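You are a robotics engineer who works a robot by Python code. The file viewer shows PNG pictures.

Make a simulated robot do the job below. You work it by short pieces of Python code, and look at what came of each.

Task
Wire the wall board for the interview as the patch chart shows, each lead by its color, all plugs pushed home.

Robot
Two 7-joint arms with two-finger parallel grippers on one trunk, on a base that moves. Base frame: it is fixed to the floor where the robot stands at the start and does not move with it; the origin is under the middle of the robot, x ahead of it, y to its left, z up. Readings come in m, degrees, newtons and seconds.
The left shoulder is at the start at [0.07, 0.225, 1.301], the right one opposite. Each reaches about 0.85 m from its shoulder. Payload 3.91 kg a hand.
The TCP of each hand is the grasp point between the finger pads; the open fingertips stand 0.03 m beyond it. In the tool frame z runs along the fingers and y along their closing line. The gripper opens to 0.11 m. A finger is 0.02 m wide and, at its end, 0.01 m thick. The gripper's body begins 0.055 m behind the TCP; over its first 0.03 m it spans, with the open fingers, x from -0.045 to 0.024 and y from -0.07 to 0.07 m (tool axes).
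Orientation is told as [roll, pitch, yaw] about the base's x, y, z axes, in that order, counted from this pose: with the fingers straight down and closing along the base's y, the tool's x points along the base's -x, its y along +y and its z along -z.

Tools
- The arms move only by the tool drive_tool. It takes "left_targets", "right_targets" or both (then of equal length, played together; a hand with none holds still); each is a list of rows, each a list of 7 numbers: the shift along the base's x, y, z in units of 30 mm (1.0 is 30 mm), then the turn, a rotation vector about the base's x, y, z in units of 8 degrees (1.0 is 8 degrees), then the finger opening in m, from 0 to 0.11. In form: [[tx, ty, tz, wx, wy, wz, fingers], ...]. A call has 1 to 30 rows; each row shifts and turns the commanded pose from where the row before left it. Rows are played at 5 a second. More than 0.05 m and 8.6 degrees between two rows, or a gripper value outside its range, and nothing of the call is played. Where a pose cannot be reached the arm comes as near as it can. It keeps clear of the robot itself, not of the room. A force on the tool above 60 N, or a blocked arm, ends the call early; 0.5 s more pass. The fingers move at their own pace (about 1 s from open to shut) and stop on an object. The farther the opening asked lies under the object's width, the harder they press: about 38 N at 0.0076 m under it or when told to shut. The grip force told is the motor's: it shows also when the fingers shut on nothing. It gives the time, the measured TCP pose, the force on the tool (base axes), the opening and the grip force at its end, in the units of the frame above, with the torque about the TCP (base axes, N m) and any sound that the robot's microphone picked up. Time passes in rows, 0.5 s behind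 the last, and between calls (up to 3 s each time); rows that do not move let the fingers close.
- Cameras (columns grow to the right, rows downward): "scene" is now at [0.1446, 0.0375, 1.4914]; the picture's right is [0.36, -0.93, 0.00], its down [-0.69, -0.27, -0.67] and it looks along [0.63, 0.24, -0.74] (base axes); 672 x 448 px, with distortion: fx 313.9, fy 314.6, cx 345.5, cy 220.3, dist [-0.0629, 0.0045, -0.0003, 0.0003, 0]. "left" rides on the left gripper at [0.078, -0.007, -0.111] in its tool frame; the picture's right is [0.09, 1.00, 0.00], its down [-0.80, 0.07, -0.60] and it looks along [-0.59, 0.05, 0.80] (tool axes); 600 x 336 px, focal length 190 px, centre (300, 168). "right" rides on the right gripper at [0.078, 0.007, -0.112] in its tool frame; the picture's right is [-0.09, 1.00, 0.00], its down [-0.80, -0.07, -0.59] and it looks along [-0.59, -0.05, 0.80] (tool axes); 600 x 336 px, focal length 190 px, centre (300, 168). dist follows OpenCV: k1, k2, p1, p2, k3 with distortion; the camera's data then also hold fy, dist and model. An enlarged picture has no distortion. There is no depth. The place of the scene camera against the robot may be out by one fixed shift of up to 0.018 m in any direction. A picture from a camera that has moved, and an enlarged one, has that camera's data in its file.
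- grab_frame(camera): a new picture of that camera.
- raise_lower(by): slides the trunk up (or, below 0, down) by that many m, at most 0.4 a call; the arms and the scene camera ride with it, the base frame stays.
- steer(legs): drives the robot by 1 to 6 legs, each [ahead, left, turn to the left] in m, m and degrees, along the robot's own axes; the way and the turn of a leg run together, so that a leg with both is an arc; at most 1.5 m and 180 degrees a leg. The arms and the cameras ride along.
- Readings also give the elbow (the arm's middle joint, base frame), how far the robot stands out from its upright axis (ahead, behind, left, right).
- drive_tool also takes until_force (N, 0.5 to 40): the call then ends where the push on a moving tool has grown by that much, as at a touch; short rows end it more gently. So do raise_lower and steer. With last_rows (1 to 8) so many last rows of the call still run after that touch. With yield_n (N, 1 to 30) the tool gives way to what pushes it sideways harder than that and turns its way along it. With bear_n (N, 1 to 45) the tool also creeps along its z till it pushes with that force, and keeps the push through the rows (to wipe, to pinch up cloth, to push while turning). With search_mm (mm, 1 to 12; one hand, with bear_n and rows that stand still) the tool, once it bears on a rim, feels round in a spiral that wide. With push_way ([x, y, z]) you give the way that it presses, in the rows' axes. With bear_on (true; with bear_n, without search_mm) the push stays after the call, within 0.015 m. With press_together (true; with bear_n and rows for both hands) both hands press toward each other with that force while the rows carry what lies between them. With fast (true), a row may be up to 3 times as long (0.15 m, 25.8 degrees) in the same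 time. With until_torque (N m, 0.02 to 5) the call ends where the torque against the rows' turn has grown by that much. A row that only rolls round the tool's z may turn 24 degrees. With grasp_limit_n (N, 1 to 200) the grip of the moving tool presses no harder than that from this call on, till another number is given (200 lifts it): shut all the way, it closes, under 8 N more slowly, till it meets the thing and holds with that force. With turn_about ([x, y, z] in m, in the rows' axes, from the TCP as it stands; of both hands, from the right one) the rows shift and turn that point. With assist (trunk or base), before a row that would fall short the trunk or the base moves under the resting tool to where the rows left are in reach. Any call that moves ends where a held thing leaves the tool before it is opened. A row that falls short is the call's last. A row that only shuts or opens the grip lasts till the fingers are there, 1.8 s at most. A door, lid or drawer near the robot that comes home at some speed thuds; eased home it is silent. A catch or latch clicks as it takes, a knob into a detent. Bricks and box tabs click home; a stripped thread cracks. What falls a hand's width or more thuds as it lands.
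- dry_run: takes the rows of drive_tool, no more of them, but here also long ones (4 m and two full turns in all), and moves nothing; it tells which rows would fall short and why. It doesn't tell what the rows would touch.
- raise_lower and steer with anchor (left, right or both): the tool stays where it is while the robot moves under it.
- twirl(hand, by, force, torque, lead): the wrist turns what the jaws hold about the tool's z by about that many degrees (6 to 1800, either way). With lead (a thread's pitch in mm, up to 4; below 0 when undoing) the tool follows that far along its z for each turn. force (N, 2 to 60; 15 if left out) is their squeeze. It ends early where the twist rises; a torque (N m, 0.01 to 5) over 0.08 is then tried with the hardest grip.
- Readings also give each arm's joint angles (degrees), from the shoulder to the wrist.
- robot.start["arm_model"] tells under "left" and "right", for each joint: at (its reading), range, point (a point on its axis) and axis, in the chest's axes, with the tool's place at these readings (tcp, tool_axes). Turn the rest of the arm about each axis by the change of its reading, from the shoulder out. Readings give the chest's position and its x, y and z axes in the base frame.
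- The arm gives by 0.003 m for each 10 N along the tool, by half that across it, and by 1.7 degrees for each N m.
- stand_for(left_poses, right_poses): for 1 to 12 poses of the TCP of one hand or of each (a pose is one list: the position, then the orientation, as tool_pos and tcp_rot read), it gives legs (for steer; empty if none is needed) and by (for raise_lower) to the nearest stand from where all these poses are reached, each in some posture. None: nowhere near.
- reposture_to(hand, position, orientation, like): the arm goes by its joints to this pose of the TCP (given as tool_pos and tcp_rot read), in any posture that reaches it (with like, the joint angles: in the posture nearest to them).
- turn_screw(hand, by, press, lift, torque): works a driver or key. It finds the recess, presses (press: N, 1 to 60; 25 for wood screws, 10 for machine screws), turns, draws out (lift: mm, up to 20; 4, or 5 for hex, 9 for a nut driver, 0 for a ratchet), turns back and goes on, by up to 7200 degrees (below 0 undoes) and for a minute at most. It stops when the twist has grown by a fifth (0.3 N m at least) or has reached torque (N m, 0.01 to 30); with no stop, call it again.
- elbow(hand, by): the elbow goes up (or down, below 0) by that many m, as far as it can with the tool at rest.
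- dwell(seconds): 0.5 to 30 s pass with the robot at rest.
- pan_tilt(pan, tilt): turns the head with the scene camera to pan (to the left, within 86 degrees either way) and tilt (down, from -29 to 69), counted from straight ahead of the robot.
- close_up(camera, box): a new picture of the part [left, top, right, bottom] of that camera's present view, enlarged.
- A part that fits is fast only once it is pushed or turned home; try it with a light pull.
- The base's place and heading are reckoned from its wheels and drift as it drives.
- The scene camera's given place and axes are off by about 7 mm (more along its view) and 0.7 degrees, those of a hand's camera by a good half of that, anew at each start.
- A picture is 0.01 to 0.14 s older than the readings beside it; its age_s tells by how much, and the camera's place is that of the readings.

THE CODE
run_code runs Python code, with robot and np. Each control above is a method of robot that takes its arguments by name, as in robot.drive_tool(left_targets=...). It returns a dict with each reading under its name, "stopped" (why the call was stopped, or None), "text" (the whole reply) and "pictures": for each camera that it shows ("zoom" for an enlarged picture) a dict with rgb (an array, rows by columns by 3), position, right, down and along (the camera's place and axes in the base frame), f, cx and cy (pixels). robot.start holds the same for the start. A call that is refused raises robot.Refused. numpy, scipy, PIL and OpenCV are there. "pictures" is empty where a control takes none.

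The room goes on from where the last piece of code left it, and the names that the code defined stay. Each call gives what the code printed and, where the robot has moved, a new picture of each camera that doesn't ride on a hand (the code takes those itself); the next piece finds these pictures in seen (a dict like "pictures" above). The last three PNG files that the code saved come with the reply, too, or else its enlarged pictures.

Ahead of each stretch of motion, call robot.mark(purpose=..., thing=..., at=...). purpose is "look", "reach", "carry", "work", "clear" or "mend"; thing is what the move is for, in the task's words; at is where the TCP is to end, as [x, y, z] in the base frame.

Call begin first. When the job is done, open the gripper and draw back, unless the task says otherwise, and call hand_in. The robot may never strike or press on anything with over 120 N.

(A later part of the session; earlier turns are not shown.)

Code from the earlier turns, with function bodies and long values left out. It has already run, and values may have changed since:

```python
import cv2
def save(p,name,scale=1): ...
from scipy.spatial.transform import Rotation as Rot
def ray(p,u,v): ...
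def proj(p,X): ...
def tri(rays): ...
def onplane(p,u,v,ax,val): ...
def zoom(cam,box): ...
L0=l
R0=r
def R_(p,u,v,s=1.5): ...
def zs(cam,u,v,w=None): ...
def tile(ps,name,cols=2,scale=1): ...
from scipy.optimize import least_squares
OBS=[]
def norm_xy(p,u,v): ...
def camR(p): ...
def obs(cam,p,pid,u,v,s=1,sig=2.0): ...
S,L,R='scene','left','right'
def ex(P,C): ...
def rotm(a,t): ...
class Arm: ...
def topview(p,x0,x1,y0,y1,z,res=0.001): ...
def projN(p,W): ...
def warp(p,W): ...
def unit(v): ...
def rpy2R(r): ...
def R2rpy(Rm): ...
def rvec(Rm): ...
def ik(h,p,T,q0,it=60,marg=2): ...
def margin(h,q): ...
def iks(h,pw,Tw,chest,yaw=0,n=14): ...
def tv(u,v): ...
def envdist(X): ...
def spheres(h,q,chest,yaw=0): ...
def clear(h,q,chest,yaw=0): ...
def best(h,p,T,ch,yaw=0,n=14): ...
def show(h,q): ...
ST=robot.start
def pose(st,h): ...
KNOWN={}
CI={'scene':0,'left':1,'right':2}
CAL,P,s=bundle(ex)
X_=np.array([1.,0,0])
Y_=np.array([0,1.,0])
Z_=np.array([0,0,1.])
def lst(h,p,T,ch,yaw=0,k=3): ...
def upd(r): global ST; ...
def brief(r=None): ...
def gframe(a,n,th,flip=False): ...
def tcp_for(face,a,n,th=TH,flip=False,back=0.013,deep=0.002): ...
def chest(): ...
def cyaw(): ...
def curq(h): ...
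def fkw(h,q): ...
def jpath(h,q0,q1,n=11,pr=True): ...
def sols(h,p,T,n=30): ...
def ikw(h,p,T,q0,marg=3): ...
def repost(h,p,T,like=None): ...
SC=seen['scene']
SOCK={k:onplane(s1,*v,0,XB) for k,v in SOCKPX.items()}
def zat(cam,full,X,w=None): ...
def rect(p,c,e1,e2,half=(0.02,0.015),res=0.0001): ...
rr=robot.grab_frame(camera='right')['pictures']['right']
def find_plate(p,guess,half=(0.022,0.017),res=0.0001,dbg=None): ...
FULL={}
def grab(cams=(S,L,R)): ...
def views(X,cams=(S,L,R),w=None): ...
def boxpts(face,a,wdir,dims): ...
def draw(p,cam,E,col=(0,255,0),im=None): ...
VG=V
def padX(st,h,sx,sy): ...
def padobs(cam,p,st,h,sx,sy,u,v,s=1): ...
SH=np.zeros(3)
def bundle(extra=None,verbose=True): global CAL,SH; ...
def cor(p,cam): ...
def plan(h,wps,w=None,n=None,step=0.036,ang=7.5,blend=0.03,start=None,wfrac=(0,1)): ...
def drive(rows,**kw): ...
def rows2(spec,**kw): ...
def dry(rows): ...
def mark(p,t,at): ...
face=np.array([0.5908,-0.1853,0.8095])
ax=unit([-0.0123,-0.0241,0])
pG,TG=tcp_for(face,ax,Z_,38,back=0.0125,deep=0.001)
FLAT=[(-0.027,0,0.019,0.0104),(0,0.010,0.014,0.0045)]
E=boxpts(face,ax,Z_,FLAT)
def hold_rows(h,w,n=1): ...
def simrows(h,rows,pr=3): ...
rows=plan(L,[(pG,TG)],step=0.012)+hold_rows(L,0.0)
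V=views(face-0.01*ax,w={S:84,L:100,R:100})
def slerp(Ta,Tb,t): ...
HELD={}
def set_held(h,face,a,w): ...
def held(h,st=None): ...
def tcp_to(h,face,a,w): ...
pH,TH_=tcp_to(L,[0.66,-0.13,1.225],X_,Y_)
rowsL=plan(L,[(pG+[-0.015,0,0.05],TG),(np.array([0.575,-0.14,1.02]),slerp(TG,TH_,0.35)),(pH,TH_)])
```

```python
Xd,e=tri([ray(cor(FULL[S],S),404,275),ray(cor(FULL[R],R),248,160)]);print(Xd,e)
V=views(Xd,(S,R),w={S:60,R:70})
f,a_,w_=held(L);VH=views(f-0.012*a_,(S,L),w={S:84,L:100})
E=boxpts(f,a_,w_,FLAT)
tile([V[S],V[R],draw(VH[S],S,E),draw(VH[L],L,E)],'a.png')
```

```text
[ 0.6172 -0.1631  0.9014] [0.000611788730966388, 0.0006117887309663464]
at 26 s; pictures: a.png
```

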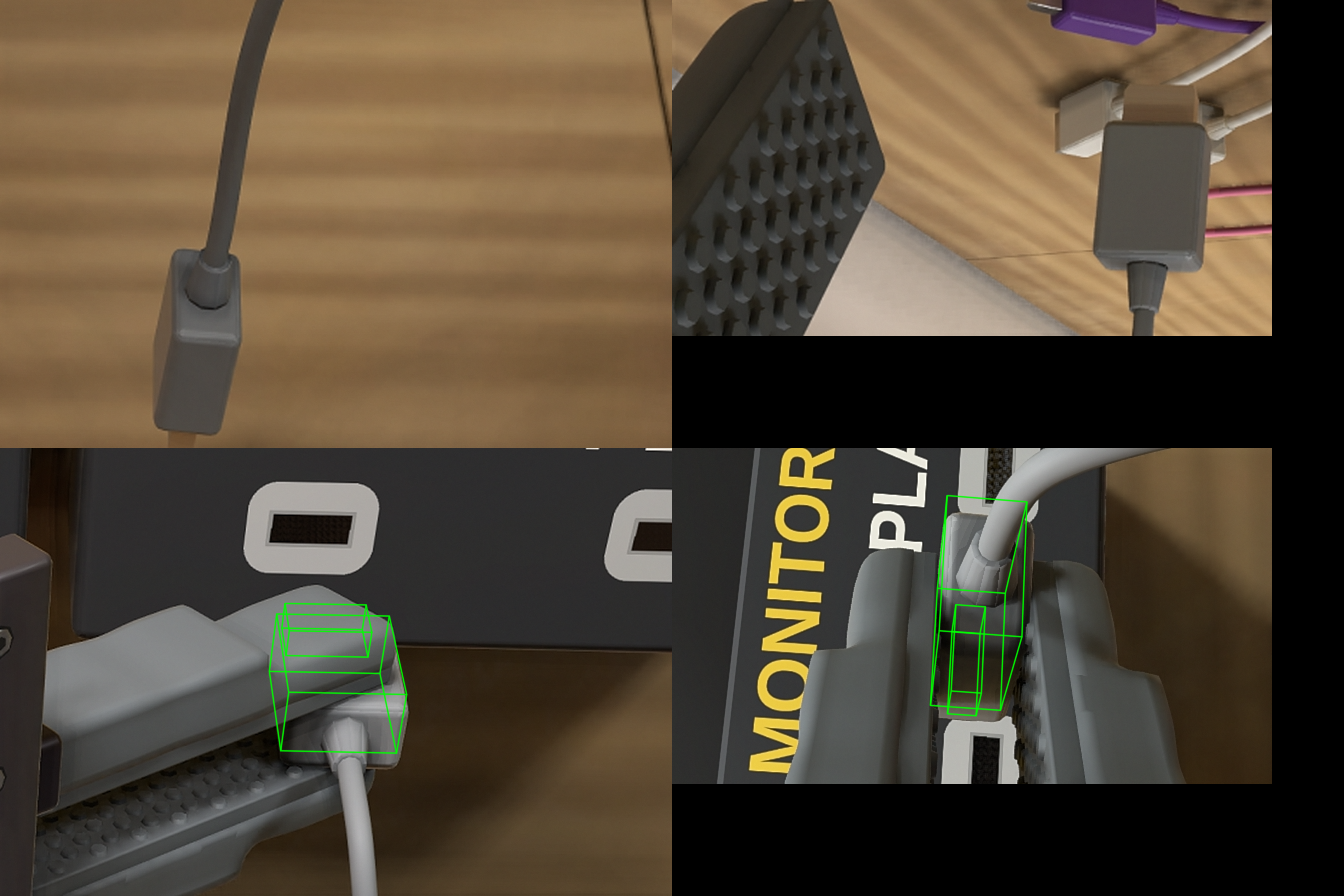

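```python
def sockobs(cam,names,tag='@1',w=None,add=True):
    ims=[];out={}
    for k in names:
        z=zat(cam,FULL[cam],SOCK[k],w or (84 if cam==S else 100))
        if z is None: continue
        p=cor(z,cam);X,info=find_plate(p,SOCK[k]);ok=400<info[0]<490 and abs(info[1]-25)<1.2 and abs(info[2]-18)<1.2
        print(cam,k,X,(X-SOCK[k])*1e3,info,ok)
        if ok:
            out[k]=X
            if add: obs(cam,z,k+tag,*proj(p,X),sig=1.5)
    return out
sockobs(L,['drec','dplay']);sockobs(S,['dplay','live','mplay','wcam','hostmic','host'])
ZP=[];ims=[]
VHS=VH[S]
im=VHS['rgb'].copy()
for sy in(-1,1):
  for sx in(1,-1):
    u=proj(cor(VHS,S),padX(ST,L,sx,sy));cv2.circle(im,(int(u[0]),int(u[1])),2,(0,255,0) if sx>0 else (255,0,0),-1);print(sx,sy,u.round())
im2=VH[L]['rgb'].copy()
for sy in(-1,1):
  for sx in(1,-1):
    u=proj(cor(VH[L],L),padX(ST,L,sx,sy));cv2.circle(im2,(int(u[0]),int(u[1])),2,(0,255,0) if sx>0 else (255,0,0),-1);print(sx,sy,u.round())
tile([im,im2],'a.png')
print(FULL[L]['position'],pose(ST,L)[1].T@(FULL[L]['position']-pose(ST,L)[0]),pose(ST,L)[1].T@camR(FULL[L]))
print(pose(robot.start,L)[1].T@(L0['position']-pose(robot.start,L)[0]),pose(robot.start,L)[1].T@camR(L0))
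print(robot.grab_frame(camera='left')['text'])
```

```text
left drec [ 0.727  -0.1516  1.0343] [ 0.      0.1568 -2.4442] (451, np.float64(25.1), np.float64(18.3)) True
left dplay [ 0.727  -0.2118  1.0339] [ 0.     -0.5873 -2.8874] (454, np.float64(25.3), np.float64(18.4)) True
scene dplay [ 0.727  -0.2127  1.0315] [ 0.     -1.4203 -5.3063] (446, np.float64(25.0), np.float64(18.2)) True
scene live [ 0.727  -0.1336  1.2121] [ 0.     -1.3392 -2.8181] (428, np.float64(25.0), np.float64(18.1)) True
scene mplay [ 0.727  -0.2033  1.2119] [ 0.     -1.6167 -2.9984] (427, np.float64(25.0), np.float64(18.0)) True
scene wcam [0.727  0.0658 1.213 ] [ 0.     -0.4986 -2.0519] (446, np.float64(25.0), np.float64(18.1)) True
scene hostmic [0.727  0.3752 1.2144] [ 0.      0.6436 -0.8254] (446, np.float64(25.1), np.float64(18.1)) True
scene host [0.727  0.3922 1.0339] [ 0.      3.1172 -2.9432] (450, np.float64(25.2), np.float64(18.4)) True
1 -1 [386. 224.]
-1 -1 [307. 179.]
1 1 [376. 285.]
-1 1 [298. 239.]
1 -1 [271.  93.]
-1 -1 [261. 215.]
1 1 [351.  99.]
-1 1 [336. 220.]
[ 0.4968 -0.0674  1.2287] [ 0.0788 -0.0057 -0.1126] [[ 0.0874 -0.8003 -0.5932]
 [ 0.9962  0.0705  0.0516]
 [ 0.0005 -0.5954  0.8034]]
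[ 0.0797 -0.0057 -0.1112] [[ 0.0903 -0.8006 -0.5924]
 [ 0.9959  0.0728  0.0535]
 [ 0.0002 -0.5948  0.8039]]
taken
at 26 s; pictures: a.png
```

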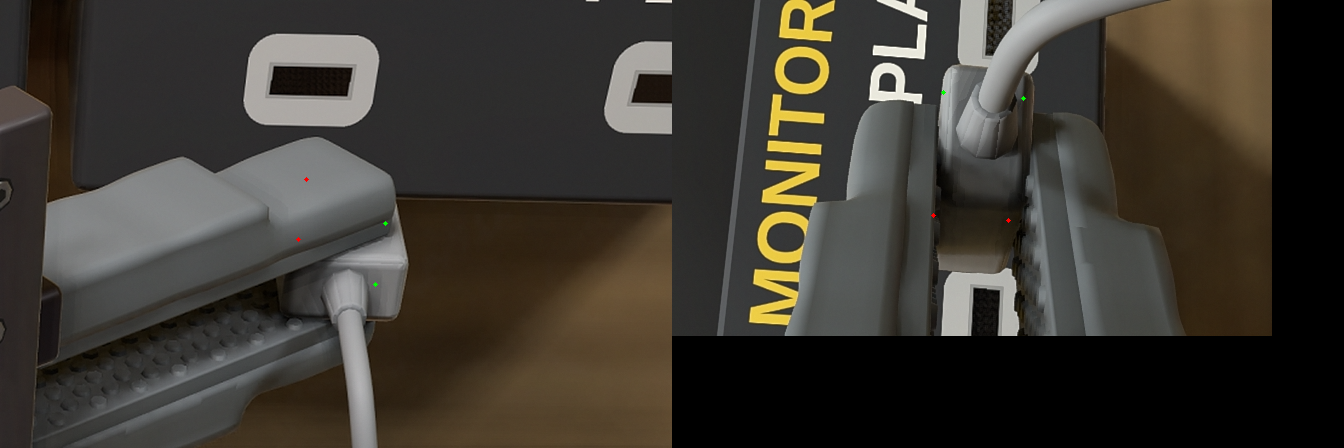

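```python
print(rr['position'],VG[R]['position'],V[R]['position'],FULL[R]['position'])
print(camR(rr)-camR(FULL[R]))
print(SC['position'],VG[S]['position'],FULL[S]['position'])
for p,st in((R0,robot.start),(FULL[R],ST)):
    pp,T=pose(st,R);print(T.T@(p['position']-pp),Rot.from_matrix(T.T@camR(p)).as_rotvec())
for p,st in((L0,robot.start),(FULL[L],ST)):
    pp,T=pose(st,L);print(T.T@(p['position']-pp),Rot.from_matrix(T.T@camR(p)).as_rotvec())
r_=robot.grab_frame(camera='left');print([k for k in r_])
# image shift of static things between the two right-camera pictures
g1=cv2.cvtColor(rr['rgb'],cv2.COLOR_RGB2GRAY).astype(np.float32);g2=cv2.cvtColor(FULL[R]['rgb'],cv2.COLOR_RGB2GRAY).astype(np.float32)
print(cv2.phaseCorrelate(g1[0:70,95:240],g2[0:70,95:240]))
Xc=np.array([0.65,-0.27,0.815]);print(proj(cor(rr,R),Xc),proj(cor(FULL[R],R),Xc))
```

```text
[ 0.5219 -0.4378  0.9924] [ 0.523  -0.4387  0.9912] [ 0.523  -0.4386  0.9912] [ 0.523  -0.4386  0.9912]
[[-0.0002 -0.0018 -0.0018]
 [-0.0021  0.0021 -0.0004]
 [-0.0014 -0.0004 -0.0019]]
[ 0.2687 -0.0725  1.4252] [ 0.2699 -0.074   1.4242] [ 0.2694 -0.0738  1.4244]
[ 0.0776  0.007  -0.1125] [-0.4807 -0.5243  1.5975]
[ 0.0762  0.0069 -0.1119] [-0.48   -0.5268  1.5991]
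[ 0.0797 -0.0057 -0.1112] [-0.5146 -0.4704  1.426 ]
[ 0.0788 -0.0057 -0.1126] [-0.5145 -0.4722  1.4286]
['stopped', 'text', 'taken', 'pictures']
((0.22682655949870423, 1.0120951809926808), 0.9855049875047471)
[185.7742  58.9395] [187.1953  60.1062]
at 26 s; pictures: none, as the robot has not moved
```

```python
def padX(st,h,sx,sy): pp,T=pose(st,h);return pp+T@[0.0095*sx,sy*(st[h+'_grip_width']/2+0.0012),0.03]
for k in list(KNOWN):
    _,h,sx,sy,t=k.split('_')
    if t=='0.0': KNOWN[k]=padX(robot.start,h,int(sx),int(sy))
    else:
        T=rpy2R([-0.1,-37.8,-111.7] if h==L else [0.2,-40.2,89.7]);KNOWN[k]=KNOWN[k]+T[:,1]*int(sy)*0.0012
padobs(L,VH[L],ST,L,1,-1,263,103);padobs(L,VH[L],ST,L,1,1,363,113);padobs(S,VH[S],ST,L,1,-1,391,228)
UP=['hostmic','guestmic','spk','wcam','ccam','live','mplay'];LO=[k for k in SOCK if k not in UP]
from scipy.sparse import lil_matrix
def bundle(extra=None,verbose=True):
    global CAL,SH,XBF
    cnt={}
    for o in OBS: cnt[o[4]]=cnt.get(o[4],0)+1
    issock=lambda k:k.split('@')[0] in SOCK
    ids=[k for k in cnt if cnt[k]>1 or k in KNOWN or issock(k)]; O=[o for o in OBS if o[4] in ids]
    X0=[KNOWN[k] if k in KNOWN else SOCK[k.split('@')[0]] if issock(k) else tri([(o[1],unit(o[2]@np.r_[o[3],1])) for o in O if o[4]==k])[0] for k in ids]
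    ci=np.array([CI[o[0]] for o in O]);pos=np.array([o[1] for o in O]);Rm=np.array([o[2] for o in O]);xy=np.array([o[3] for o in O]);pi=np.array([ids.index(o[4]) for o in O]);sg=np.array([o[5] for o in O])
    keys=[(o[0],)+tuple(np.round(o[1],4)) for o in O];uk=sorted(set(keys));ki=np.array([uk.index(k) for k in keys]);nk=len(uk)
    kn=[i for i,k in enumerate(ids) if k in KNOWN];KX=np.array([KNOWN[ids[i]] for i in kn])
    grp=[(ids[i].split('_')[1],ids[i].split('_')[4]) for i in kn];ug=sorted(set(grp));gi=np.array([ug.index(g) for g in grp]);ng=len(ug)
    tags=sorted(set(k.split('@')[1] for k in ids if issock(k)))
    sets=[([i for i,k in enumerate(ids) if k in [u+'@'+t for u in UP]],[i for i,k in enumerate(ids) if k in [u+'@'+t for u in LO]]) for t in tags]
    def res(x):
        C=x[:18].reshape(3,6);sh=x[18:21];N=x[21:21+6*nk].reshape(-1,6);G=x[21+6*nk:21+6*nk+3*ng].reshape(-1,3);yw=x[21+6*nk+3*ng:21+6*nk+3*ng+len(tags)];X=x[21+6*nk+3*ng+len(tags):].reshape(-1,3)
        Rs=Rot.from_rotvec(C[ci,3:]+N[ki,3:]).as_matrix()
        d=np.einsum('nji,nj->ni',Rm,X[pi]-pos-(ci==0)[:,None]*sh-N[ki,:3])-C[ci,:3];d=np.einsum('nji,nj->ni',Rs,d)
        r=[((d[:,:2]/d[:,2:]-xy)/sg[:,None]).ravel(),C[0,:3]/0.005,sh/0.008,C[0,3:]/0.008,C[1:,:3].ravel()/0.003,C[1:,3:].ravel()/0.005,(X[kn]-KX-G[gi]).ravel()/0.0004,G.ravel()/0.0007,N[:,:3].ravel()/0.0006,N[:,3:].ravel()/0.0015,yw/0.005]
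        for (u,l),y_ in zip(sets,yw):
            for g in(u,l):
                if g:r.append((X[g,2]-X[g,2].mean())/0.0002)
            xx=X[u+l,0]-y_*X[u+l,1];r.append((xx-xx.mean())/0.0002)
        if extra: r.append(np.array(extra(dict(zip(ids,X)),C)))
        return np.concatenate(r)
    s=least_squares(res,np.r_[CAL.ravel(),SH,np.zeros(6*nk+3*ng+len(tags)),np.ravel(X0)],x_scale=0.001,loss='soft_l1',f_scale=2,max_nfev=40)
    CAL=s.x[:18].reshape(3,6);SH=s.x[18:21];P=dict(zip(ids,s.x[21+6*nk+3*ng+len(tags):].reshape(-1,3)))
    if verbose:
        print('rms',np.sqrt(np.mean(s.fun**2)));print(CAL,SH);print('noise',np.abs(s.x[21:21+6*nk].reshape(-1,6)).max(0))
        rr=s.fun[:2*len(O)].reshape(-1,2)
        for o,e in zip(O,rr):
            if np.abs(e).max()>2: print('  big',o[0],o[4],e.round(1))
    return P
def ex(P,C):
    z=[P[k][2] for k in('g1','g2','y1','y2')]; z2=[P[k][2] for k in('r1c','r2c')]
    return list((np.array(z)-np.mean(z))/0.001)+[(np.mean(z2)-np.mean(z)-0.001)/0.002]
P=bundle(ex)
for k,v in P.items():
    if not k.startswith('pad'):print(k,v)
```

```text
rms 0.35382935234436114
[[-0.0023  0.0042 -0.0042 -0.0011 -0.0007 -0.0004]
 [-0.0028  0.0046 -0.0001 -0.0006  0.002   0.0055]
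 [ 0.0014 -0.0008  0.0017  0.01   -0.0087  0.0005]] [-0.0035  0.0058  0.0004]
noise [0.0003 0.0004 0.0004 0.0005 0.0009 0.0004]
g1 [0.4828 0.4106 0.8038]
g2 [0.4437 0.4001 0.8037]
r1 [0.6734 0.6879 0.8103]
r2 [0.6765 0.6479 0.8102]
r1c [0.6106 0.6885 0.8057]
r2c [0.6137 0.6483 0.8051]
b1 [0.3458 0.7499 0.8047]
b2 [0.313  0.7259 0.8041]
y1 [0.5456 0.184  0.8039]
y2 [0.5059 0.187  0.804 ]
card1 [ 0.6904 -0.2676  0.8119]
card2 [ 0.5996 -0.3261  0.8115]
vid1 [ 0.7497 -0.3599  0.8107]
vid2 [ 0.6722 -0.4052  0.8105]
book [ 0.5995 -0.3552  0.831 ]
deck_play [ 0.7254 -0.2109  1.0331]
hostmic@1 [0.7272 0.3782 1.2143]
guestmic@1 [0.7271 0.278  1.2143]
spk@1 [0.727  0.1729 1.2142]
wcam@1 [0.727  0.0677 1.2143]
ccam@1 [ 0.7269 -0.0324  1.2143]
live@1 [ 0.7269 -0.1324  1.2143]
mplay@1 [ 0.7268 -0.2024  1.2143]
host@1 [0.7272 0.3936 1.0338]
guest@1 [0.7272 0.3364 1.0338]
cue@1 [0.7271 0.2803 1.0338]
main@1 [0.7271 0.2231 1.0338]
audio@1 [0.727  0.1501 1.0338]
wide@1 [0.727  0.0939 1.0338]
close@1 [0.727  0.0379 1.0338]
view@1 [ 0.7269 -0.0182  1.0338]
rec@1 [ 0.7269 -0.0743  1.0338]
drec@1 [ 0.7268 -0.1524  1.0338]
dplay@1 [ 0.7268 -0.2125  1.0338]
g2rf@1 [ 0.6089 -0.1638  0.8185]
g2rn@1 [ 0.5994 -0.1591  0.8187]
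g2ff@1 [ 0.5963 -0.1879  0.8188]
g2fn@1 [ 0.587  -0.1835  0.8189]
g1ff@1 [ 0.6321 -0.2064  0.8183]
g1fn@1 [ 0.6226 -0.2021  0.818 ]
g1rn@1 [ 0.6352 -0.1775  0.8189]
g1rf@1 [ 0.6448 -0.1822  0.8187]
at 26 s; pictures: none, as the robot has not moved
```

```python
for k in SOCK: SOCK[k]=P[k+'@1'].copy()
ZD=0.798
BL,BW,BT=0.027,0.019,0.0108
def fit_plug(clicks,face0,a0,w0,pr=True):
    """clicks: (cam,pic,(s,wc,tc),u,v) plug coords in m"""
    a0=unit(a0);w0=unit(np.array(w0)-a0*(a0@np.array(w0,float)));M0=np.c_[a0,w0,np.cross(a0,w0)]
    cs=[(cor(p,c),np.array(x,float),np.array([u,v],float)) for c,p,x,u,v in clicks]
    def res(x):
        M=Rot.from_rotvec(x[3:]).as_matrix()@M0
        return np.r_[np.concatenate([(proj(p,x[:3]+M@X)-uv)/2 for p,X,uv in cs]),x[3:]/1.0]
    s=least_squares(res,np.r_[face0,0,0,0],x_scale=[.001]*3+[.02]*3);M=Rot.from_rotvec(s.x[3:]).as_matrix()@M0
    if pr:print('face',s.x[:3],'a',M[:,0],'w',M[:,1],'rms px',round(2*np.sqrt(np.mean(s.fun[:-3]**2)),1))
    return s.x[:3],M[:,0],M[:,1]
def cn(s,w,t): return (-BL if s=='r' else 0,w*BW/2,t*BT/2)
fd,ad,wd=fit_plug([(S,V[S],cn('r',1,-1),174,248),(S,V[S],cn('r',1,1),241,255),(S,V[S],cn('r',-1,1),242,345),(S,V[S],cn('r',-1,-1),172,338),(S,V[S],cn('f',-1,-1),156,429),(S,V[S],cn('f',-1,1),219,436),
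 (R,V[R],cn('f',1,1),429,123),(R,V[R],cn('f',-1,1),535,125),(R,V[R],cn('r',1,1),421,257),(R,V[R],cn('r',-1,1),530,259)],Xd-[0,0,0.013],-Z_,X_)
grab();V=views(fd-0.01*ad,(S,R),w={S:60,R:70});E=boxpts(fd,ad,wd,FLAT)
tile([draw(V[c],c,E) for c in V],'a.png')
pD,TD=tcp_for(fd,ad,-wd,50,True,back=0.0125,deep=0.004)
zt=TD[:,2];nn=-wd
rowsR=plan(R,[(pD+0.07*nn+[0,-0.05,0.02],slerp(pose(ST,R)[1],TD,0.8)),(pD+0.035*nn,TD)],0.05)
simrows(R,rowsR);dry({R:rowsR})
```

```text
face [ 0.5904 -0.1375  0.8887] a [-0.0569  0.0178 -0.9982] w [ 0.996  -0.0677 -0.058 ] rms px 2.6
   0 True [ 0.529 -0.304  0.955] [80, 79, -91, 114, -55, 25, 42] m28 clear 0.14
   3 True [ 0.523 -0.271  0.953] [77, 83, -91, 126, -44, 8, 65] m17 clear 0.153
   6 True [ 0.517 -0.235  0.952] [75, 80, -92, 136, -40, -16, 88] m7 clear 0.172
   9 True [ 0.511 -0.2    0.95 ] [75, 64, -92, 140, -52, -41, 123] m3 clear 0.177
   12 False [ 0.527 -0.156  0.937] [73, 39, -90, 129, -81, -53, 169] m3 clear 0.158
   13 False [ 0.537 -0.142  0.93 ] [68, 36, -86, 123, -81, -57, 169] m3 clear 0.143
   14 False [ 0.542 -0.135  0.927] [65, 34, -85, 120, -81, -58, 169] m3 clear 0.135
right least clearance [ 0.135 14.   ] least margin 3 end [65, 34, -85, 120, -81, -58, 169] m3
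dry 15 rows: right hand would fall short: row 13, 14, 15 (row 13: joint 5, 7 at its end (1 is at the shoulder); short by 0.01 m and 3.0 degrees; another posture of the arm reaches the last pose; with assist the robot looks for a place from which the rows are in reach)
at 26 s; pictures: scene, a.png
```

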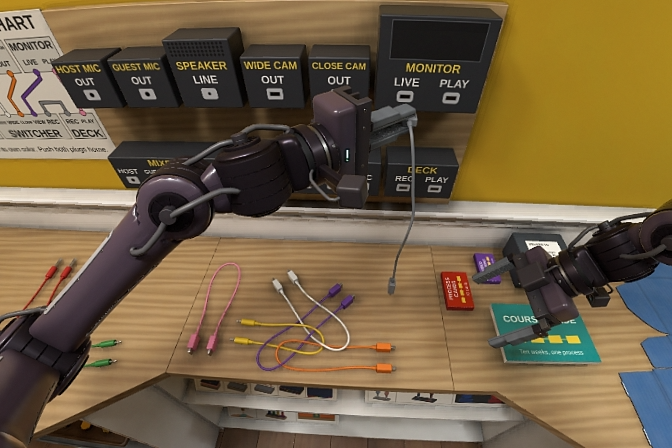

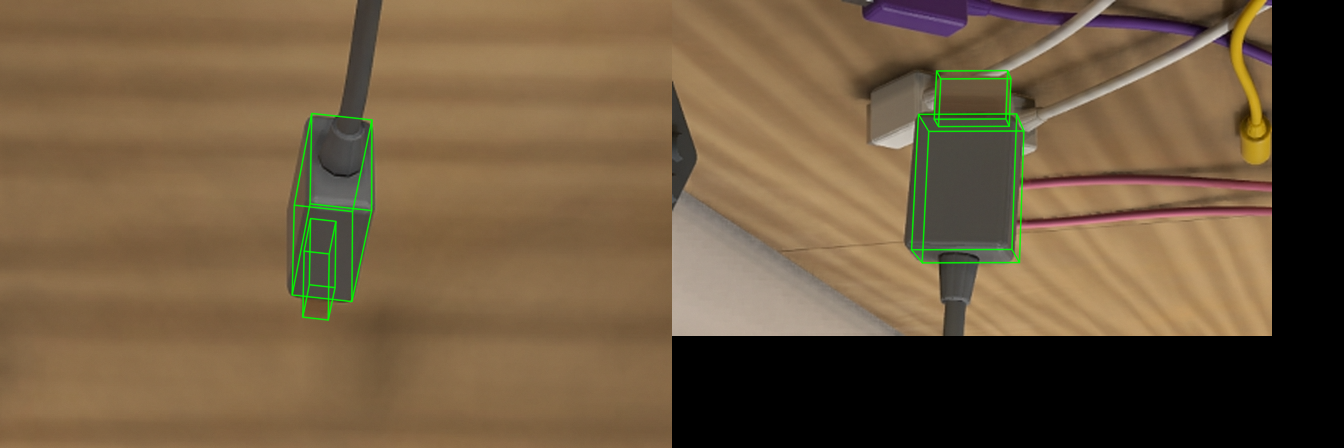

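```python
for th in(50,42):
  for fl in(True,False):
    p_,T_=tcp_for(fd,ad,-wd,th,fl,back=0.0125,deep=0.004)
    print(th,fl,[show(R,q) for q in sols(R,p_,T_,40)[:12:2]])
pD,TD=tcp_for(fd,ad,-wd,50,True,back=0.0125,deep=0.004)
pre=pD+0.05*nn
ss=sols(R,pre,TD,40)
for q in ss[:10:2]:print(show(R,q),round(jpath(R,curq(R),q,pr=False),3))
jpath(R,curq(R),ss[0])
```

```text
50 True ['[22, 28, -59, 121, 23, -91, 43] m23', '[18, 27, -52, 121, 6, -91, 54] m22', '[30, 28, -71, 119, 53, -93, 24] m21', '[12, 6, -25, 115, -78, -97, 107] m6', '[12, 5, -25, 115, -79, -97, 107] m5', '[94, 20, -111, 116, -76, -41, -170] m2']
50 False ['[26, 28, -65, 120, 39, -92, -148] m22', '[19, 27, -53, 121, 9, -91, -128] m22', '[30, 28, -70, 119, 50, -93, -154] m17', '[119, 2, -135, 119, -53, -26, 24] m11', '[94, 21, -110, 116, -77, -41, 10] m7', '[89, 22, -105, 115, -80, -44, 8] m3']
42 True ['[27, 30, -53, 121, -49, -88, 111] m23', '[29, 34, -59, 122, -28, -87, 96] m21', '[29, 35, -61, 122, -21, -87, 91] m21', '[32, 37, -69, 123, 2, -87, 74] m21', '[110, 4, -130, 119, -66, -40, -151] m16', '[-8, -15, -40, 117, 77, -48, -50] m7']
42 False ['[27, 30, -53, 121, -49, -88, -70] m23', '[39, 35, -83, 121, 40, -87, -133] m22', '[38, 36, -81, 122, 36, -87, -130] m22', '[38, 36, -80, 122, 33, -87, -128] m22', '[33, 37, -71, 123, 7, -87, -109] m21', '[26, 25, -49, 119, -68, -89, -56] m16']
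[43, 34, -89, 126, 55, -98, 38] m17 0.059
[33, 35, -77, 128, 34, -96, 49] m16 0.084
[27, 35, -70, 128, 22, -95, 55] m15 0.089
[22, 33, -63, 129, 9, -95, 62] m15 0.094
[22, 33, -63, 129, 8, -95, 63] m15 0.094
0.0 [ 0.528 -0.31   0.956] z [ 0.    0.65 -0.76] clear 0.142 0.135
0.1 [ 0.566 -0.272  0.94 ] z [ 0.17  0.62 -0.76] clear 0.106 0.12
0.2 [ 0.599 -0.232  0.937] z [ 0.34  0.61 -0.71] clear 0.083 0.118
0.3 [ 0.625 -0.194  0.944] z [ 0.51  0.59 -0.62] clear 0.075 0.111
0.4 [ 0.642 -0.163  0.957] z [ 0.65  0.55 -0.52] clear 0.075 0.084
0.5 [ 0.65  -0.143  0.971] z [ 0.77  0.47 -0.44] clear 0.081 0.065
0.6 [ 0.649 -0.134  0.98 ] z [ 0.85  0.35 -0.4 ] clear 0.093 0.059
0.7 [ 0.637 -0.133  0.98 ] z [ 0.88  0.22 -0.42] clear 0.112 0.069
0.8 [ 0.613 -0.137  0.969] z [ 0.86  0.09 -0.5 ] clear 0.138 0.097
0.9 [ 0.577 -0.138  0.949] z [ 0.76  0.   -0.64] clear 0.143 0.132
1.0 [ 0.526 -0.134  0.926] z [ 0.59 -0.03 -0.8 ] clear 0.156 0.104
at 26 s; pictures: none, as the robot has not moved
```

```python
for th in(44,40):
    pD,TD=tcp_for(fd,ad,-wd,th,True,back=0.0125,deep=0.004)
    rowsR=plan(R,[(pD+0.05*nn+[0,-0.06,0.01],slerp(pose(ST,R)[1],TD,0.75)),(pD+0.035*nn,TD)],0.05)
    print(th);simrows(R,rowsR,0);dry({R:rowsR})
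pD,TD=tcp_for(fd,ad,-wd,44,True,back=0.0125,deep=0.004)
for off in([0,0,0],[-0.02,-0.03,0]):
  pre=pD+0.05*nn+off
  q,ok=ikw(R,pre,TD,[27,30,-53,121,-49,-88,111]);print(ok,show(R,q));jpath(R,curq(R),q)
```

```text
44
right least clearance [ 0.118 14.   ] least margin 3 end [60, 33, -84, 121, -81, -70, 169] m3
dry 15 rows: every row is in reach
40
right least clearance [ 0.128 14.   ] least margin 3 end [21, 22, -47, 123, -79, -97, 133] m5
dry 15 rows: every row is in reach
True [18, 28, -49, 128, -50, -95, 108] m16
0.0 [ 0.528 -0.31   0.956] z [ 0.    0.65 -0.76] clear 0.142 0.135
0.1 [ 0.537 -0.286  0.928] z [ 0.05  0.56 -0.83] clear 0.124 0.105
0.2 [ 0.544 -0.26   0.906] z [ 0.12  0.48 -0.87] clear 0.114 0.082
0.3 [ 0.55  -0.231  0.891] z [ 0.2   0.43 -0.88] clear 0.114 0.066
0.4 [ 0.553 -0.201  0.882] z [ 0.29  0.38 -0.88] clear 0.121 0.058
0.5 [ 0.553 -0.173  0.88 ] z [ 0.39  0.35 -0.85] clear 0.12 0.056
0.6 [ 0.552 -0.149  0.884] z [ 0.48  0.31 -0.82] clear 0.116 0.061
0.7 [ 0.549 -0.132  0.892] z [ 0.56  0.25 -0.79] clear 0.116 0.07
0.8 [ 0.544 -0.123  0.903] z [ 0.63  0.18 -0.76] clear 0.12 0.083
0.9 [ 0.536 -0.124  0.915] z [ 0.67  0.08 -0.74] clear 0.13 0.095
1.0 [ 0.525 -0.134  0.926] z [ 0.68 -0.04 -0.74] clear 0.14 0.106
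True [13, 34, -47, 134, -51, -93, 109] m10
0.0 [ 0.528 -0.31   0.956] z [ 0.    0.65 -0.76] clear 0.142 0.135
0.1 [ 0.533 -0.287  0.928] z [ 0.05  0.56 -0.83] clear 0.128 0.105
0.2 [ 0.536 -0.262  0.906] z [ 0.11  0.49 -0.87] clear 0.122 0.082
0.3 [ 0.537 -0.236  0.89 ] z [ 0.19  0.43 -0.88] clear 0.125 0.066
0.4 [ 0.537 -0.209  0.881] z [ 0.28  0.39 -0.88] clear 0.127 0.057
0.5 [ 0.536 -0.184  0.879] z [ 0.37  0.35 -0.86] clear 0.121 0.055
0.6 [ 0.533 -0.164  0.883] z [ 0.46  0.31 -0.83] clear 0.117 0.06
0.7 [ 0.529 -0.151  0.891] z [ 0.54  0.26 -0.8 ] clear 0.118 0.069
0.8 [ 0.523 -0.145  0.902] z [ 0.61  0.18 -0.77] clear 0.125 0.081
0.9 [ 0.516 -0.15   0.915] z [ 0.66  0.09 -0.75] clear 0.136 0.094
1.0 [ 0.505 -0.164  0.926] z [ 0.68 -0.04 -0.74] clear 0.149 0.106
at 26 s; pictures: scene
```

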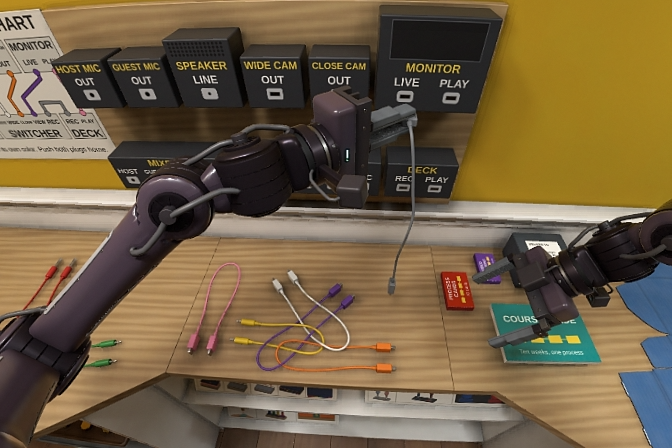

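```python
def dry(rows,k=None):
    n=len(next(iter(rows.values())));k=k or int(np.ceil(n/30))
    if k>1:
        def merge(r):
            out=[]
            for i in range(0,len(r),k):
                c=np.array(r[i:i+k]);rv=Rot.identity()
                for x in c: rv=Rot.from_rotvec(np.radians(x[3:6]*8))*rv
                out.append([float(x) for x in np.r_[c[:,:3].sum(0),np.degrees(rv.as_rotvec())/8,c[-1,6]]])
            return out
        rows={h:merge(r) for h,r in rows.items()}
    r=robot.dry_run(**{h+'_targets':r for h,r in rows.items()});print('dry',n,'rows:',r['text']);return r
pD,TD=tcp_for(fd,ad,-wd,44,True,back=0.0125,deep=0.004)
rowsR=plan(R,[(pD+0.055*nn+[0,-0.06,0.01],slerp(pose(ST,R)[1],TD,0.75)),(pD+0.035*nn,TD)],0.045)
pI,TI=tcp_for(SOCK['drec']+[-0.04,0,0],X_,-Y_,44,True)
r2=plan(R,[(pD,TD)],start=(pD+0.035*nn,TD));r3=plan(R,[(pI,TI)],start=(pD,TD))
simrows(R,rowsR+r2+r3,3);dry({R:rowsR+r2+r3})
```

```text
0 True [ 0.53  -0.304  0.954] [80, 79, -91, 114, -55, 25, 42] m28 clear 0.14
   3 True [ 0.527 -0.272  0.949] [76, 83, -92, 126, -41, 8, 63] m18 clear 0.152
   6 True [ 0.524 -0.237  0.943] [72, 81, -94, 135, -33, -17, 83] m8 clear 0.157
   9 True [ 0.521 -0.203  0.938] [70, 68, -95, 139, -36, -45, 108] m5 clear 0.153
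   12 False [ 0.533 -0.156  0.929] [69, 37, -90, 128, -81, -63, 169] m3 clear 0.139
   13 False [ 0.537 -0.142  0.926] [63, 35, -86, 124, -81, -68, 169] m3 clear 0.125
   14 False [ 0.54  -0.135  0.925] [60, 33, -84, 121, -81, -70, 169] m3 clear 0.118
   15 False [ 0.549 -0.135  0.925] [61, 33, -84, 120, -81, -69, 169] m3 clear 0.119
   16 False [ 0.566 -0.136  0.924] [64, 32, -85, 117, -81, -66, 169] m3 clear 0.122
   17 False [ 0.575 -0.137  0.923] [65, 31, -85, 116, -81, -65, 169] m3 clear 0.124
   18 False [ 0.577 -0.138  0.926] [67, 30, -88, 116, -81, -66, 169] m3 clear 0.123
   19 False [ 0.58  -0.139  0.931] [72, 29, -93, 117, -81, -67, 169] m3 clear 0.122
   20 False [ 0.585 -0.141  0.937] [77, 28, -99, 118, -81, -69, 169] m3 clear 0.122
   21 False [ 0.589 -0.143  0.943] [82, 26, -105, 119, -81, -71, 169] m3 clear 0.121
   24 True [ 0.603 -0.149  0.962] [101, 19, -128, 122, -62, -76, 157] m14 clear 0.12
   26 False [ 0.612 -0.153  0.975] [113, 2, -144, 123, -61, -78, 168] m3 clear 0.124
   27 False [ 0.616 -0.155  0.982] [111, 2, -144, 122, -68, -83, 169] m3 clear 0.128
   28 False [ 0.621 -0.157  0.988] [108, 2, -144, 121, -75, -89, 169] m3 clear 0.132
   29 False [ 0.625 -0.159  0.994] [106, 3, -144, 120, -81, -94, 169] m3 clear 0.139
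   30 False [ 0.63  -0.161  1.001] [109, 1, -144, 121, -81, -93, 169] m3 clear 0.153
   31 False [ 0.634 -0.163  1.007] [113, -2, -144, 123, -81, -91, 169] m3 clear 0.158
   32 False [ 0.639 -0.165  1.013] [119, -7, -144, 126, -81, -87, 169] m3 clear 0.165
   33 False [ 0.643 -0.168  1.02 ] [126, -13, -144, 130, -81, -83, 169] m3 clear 0.176
   34 False [ 0.648 -0.17   1.026] [132, -19, -144, 133, -81, -80, 169] m3 clear 0.189
   35 False [ 0.651 -0.171  1.031] [136, -20, -144, 135, -81, -81, 169] m3 clear 0.195
   36 False [ 0.653 -0.172  1.034] [137, -20, -144, 136, -81, -82, 169] m3 clear 0.196
right least clearance [ 0.118 14.   ] least margin 3 end [137, -20, -144, 136, -81, -82, 169] m3
dry 37 rows: every row is in reach
at 26 s; pictures: scene
```

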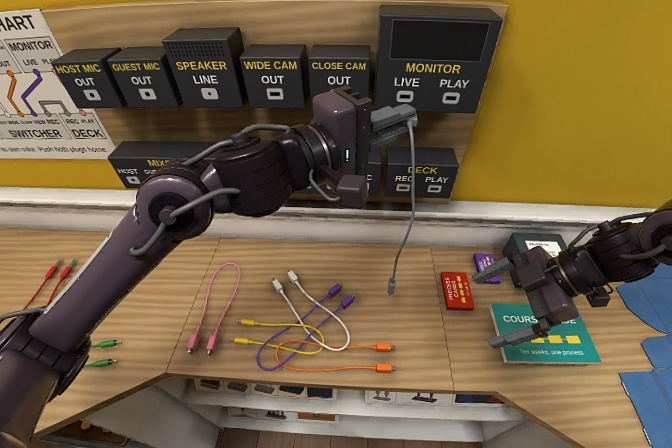

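```python
mark('reach',"gray lead's second plug",pD)
drive({R:rowsR});brief()
grab();V=views(fd-0.01*ad,(S,R),w={S:84,R:140});E=boxpts(fd,ad,wd,FLAT)
tile([draw(V[c],c,E) for c in V],'a.png')
```

```text
t 31.4 stopped None base [0.1167, -0.0792, -0.1] chest [0.1195, -0.076, 1.2303]
  left [0.6282, -0.1061, 1.2234] [-90.1, 0.0, 38.2] F [0.5, 0.2, -0.2] w 0.0109 38.1 q [42, 38, -36, 126, -28, -23, 159]
  right [0.5397, -0.1337, 0.9262] [0.9, -42.4, -4.6] F [-0.4, -0.3, -0.4] w 0.0451 0.1 q [17, 26, -46, 126, -54, -94, 108]
  > right joints allow a turn about the tool's z of: [140.0, -80.0]
at 31 s; pictures: scene, a.png
```

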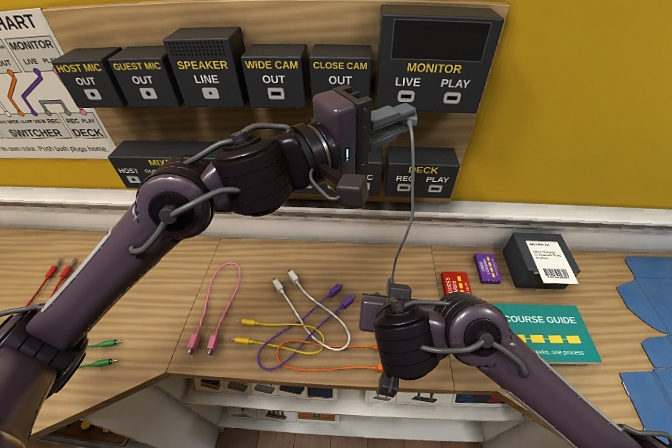

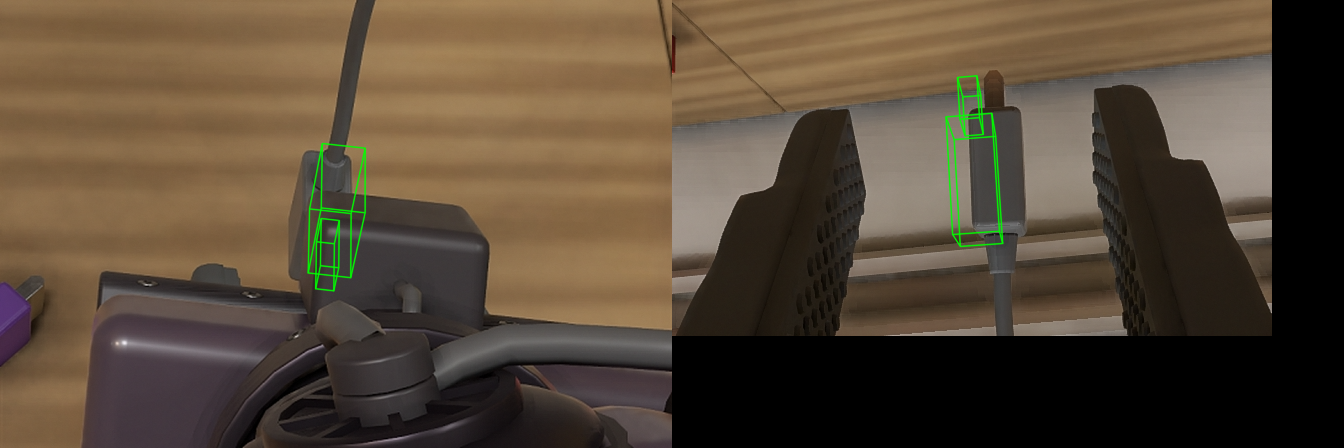

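```python
grab();V=views(fd-0.01*ad,(S,R),w={S:60,R:100});E=boxpts(fd,ad,wd,FLAT)
tile([draw(V[c],c,E) for c in V],'a.png')
```

```text
at 31 s; pictures: a.png
```

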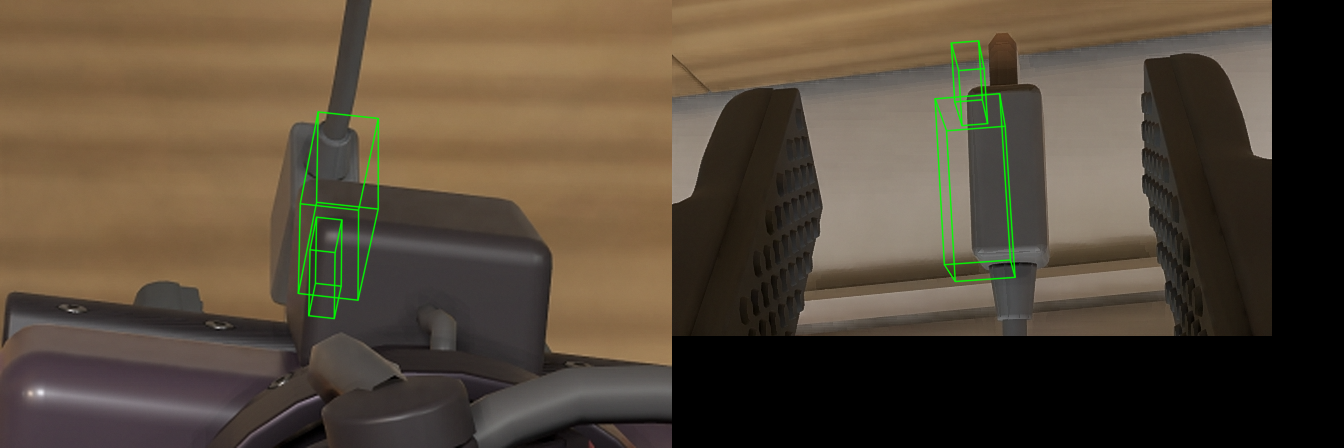

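```python
fd,ad,wd=fit_plug([(S,V[S],cn('r',1,-1),291,122),(S,V[S],cn('r',1,1),358,127),(S,V[S],cn('f',-1,-1),270,300),
 (R,V[R],cn('r',-1,1),299,253),(R,V[R],cn('r',-1,-1),377,251),(R,V[R],cn('f',-1,1),296,88),(R,V[R],cn('f',-1,-1),370,85)],fd,ad,wd)
E=boxpts(fd,ad,wd,FLAT);ims=[draw(V[c],c,E) for c in V]
pD,TD=tcp_for(fd,ad,-wd,44,True,back=0.0135,deep=0.003)
print(pD,R2rpy(TD))
tile(ims,'a.png')
```

```text
face [ 0.5888 -0.1322  0.8887] a [-0.0161  0.0317 -0.9994] w [ 0.9918 -0.1259 -0.02  ] rms px 3.3
[ 0.5709 -0.131   0.9234] [  2.3801 -44.8276  -8.9473]
at 31 s; pictures: a.png
```

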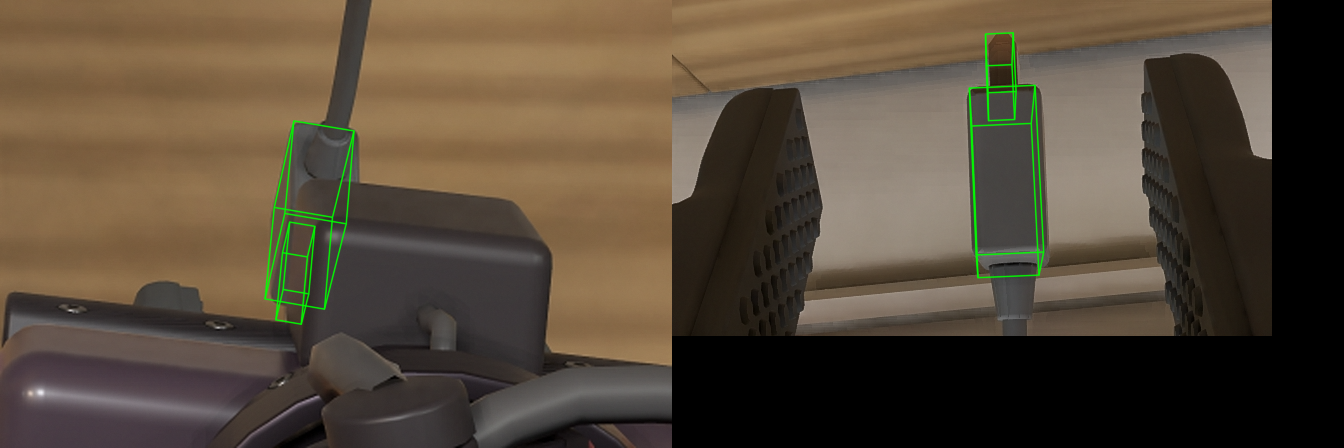

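```python
BL,BW,BT=0.028,0.020,0.012
FLAT=[(-BL,0,BW,BT),(0,0.010,0.0142,0.0048)]
wd=unit([0.997,-0.07,-0.02]);fd=fd+[0,0.0004,0]
pD,TD=tcp_for(fd,ad,-wd,44,True,back=0.0135,deep=0.003)
rows=plan(R,[(pD,TD)],0.03,step=0.015)+hold_rows(R,0.0)
drive({R:rows});brief()
set_held(R,fd,ad,-wd);print(HELD[R])
grab();V=views(fd-0.01*ad,(S,R),w={S:60,R:100});E=boxpts(*held(R),FLAT)
tile([V[R],draw(V[R],R,E)],'a.png')
```

```text
t 33.5 stopped None base [0.1167, -0.0792, -0.1] chest [0.1197, -0.076, 1.2303]
  left [0.6284, -0.1061, 1.2233] [-90.1, 0.0, 38.2] F [-0.6, 0.3, -0.3] w 0.0109 37.2 q [42, 38, -36, 126, -28, -23, 159]
  right [0.5713, -0.1326, 0.9239] [2.3, -44.7, -5.6] F [-0.5, -0.1, 0.1] w 0.0109 37.8 q [27, 29, -52, 121, -53, -88, 115]
  > right joints allow a turn about the tool's z of: [150.0, -310.0]
(array([0.0124, 0.001 , 0.0372]), array([0.7166, 0.002 , 0.6975]), array([ 0.6963,  0.0012, -0.7177]))
at 34 s; pictures: scene, a.png
```

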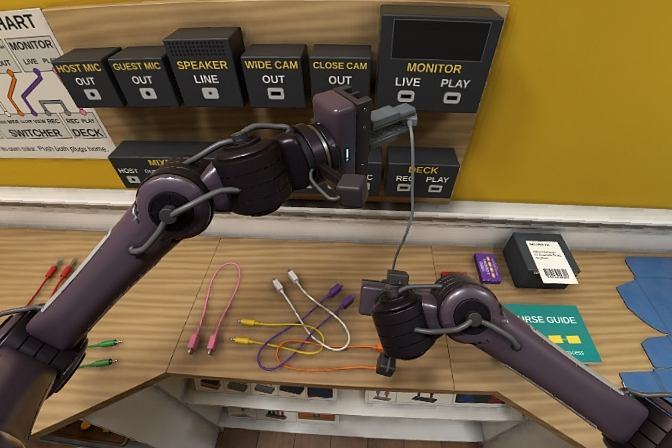

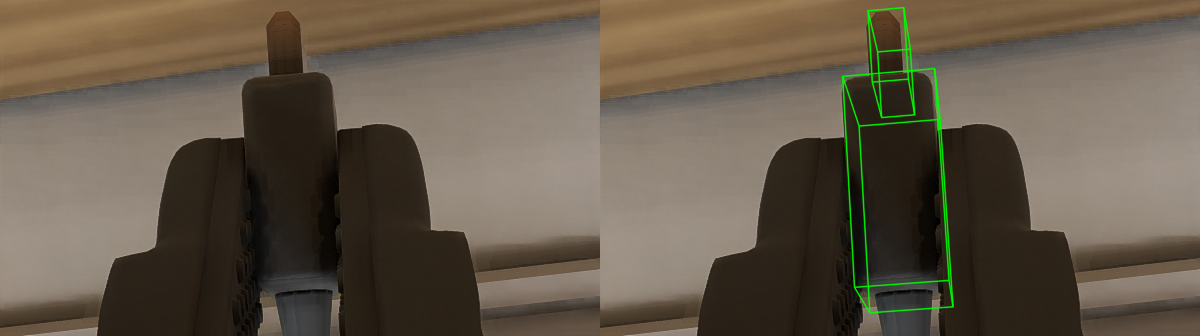

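```python
pLa,TLa=tcp_to(L,SOCK['rec']+[-0.024,0,0],X_,Y_)
pRa,TRa=tcp_to(R,SOCK['drec']+[-0.024,0,0],X_,-Y_)
rows=rows2({L:([(pLa+[-0.03,0.01,0.06],TLa),(pLa,TLa)],),R:([(pRa+[-0.04,-0.015,-0.02],slerp(pose(ST,R)[1],TRa,0.75)),(pRa,TRa)],)})
r=dry(rows)
if 'every row' in r['text']:
    mark('carry','gray lead',pLa)
    drive(rows);brief()
    grab()
    def look(h,k,cams=None,w=None):
        f,a_,w_=held(h);c=(f+SOCK[k])/2-0.005*X_
        V=views(c,cams or (S,h),w=w or {S:84,L:100,R:100});E=boxpts(f,a_,w_,FLAT)
        return V,[draw(V[c],c,E+[(SOCK[k]-0.003*Y_,SOCK[k]+0.003*Y_),(SOCK[k]-0.003*Z_,SOCK[k]+0.003*Z_)]) for c in V]
    VL,i1=look(L,'rec');VR,i2=look(R,'drec');tile(i1+i2,'a.png')
```

```text
dry 19 rows: every row is in reach
t 39.6 stopped None base [0.1167, -0.0792, -0.1] chest [0.1205, -0.0783, 1.2305]
  left [0.6721, -0.0518, 1.0328] [-90.1, 0.0, 38.2] F [-0.6, 0.2, 0.8] w 0.0109 38.3 q [21, 42, -40, 109, -11, 2, 136]
  right [0.6667, -0.1687, 1.0342] [-89.9, 0.0, 135.9] F [-0.4, -0.1, 0.7] w 0.0105 38.4 q [91, 56, -133, 112, 42, -4, -14]
  > left joints allow a turn about the tool's z of: [330.0, -70.0]
  > right joints allow a turn about the tool's z of: [190.0, -160.0]
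at 40 s; pictures: scene, a.png
```

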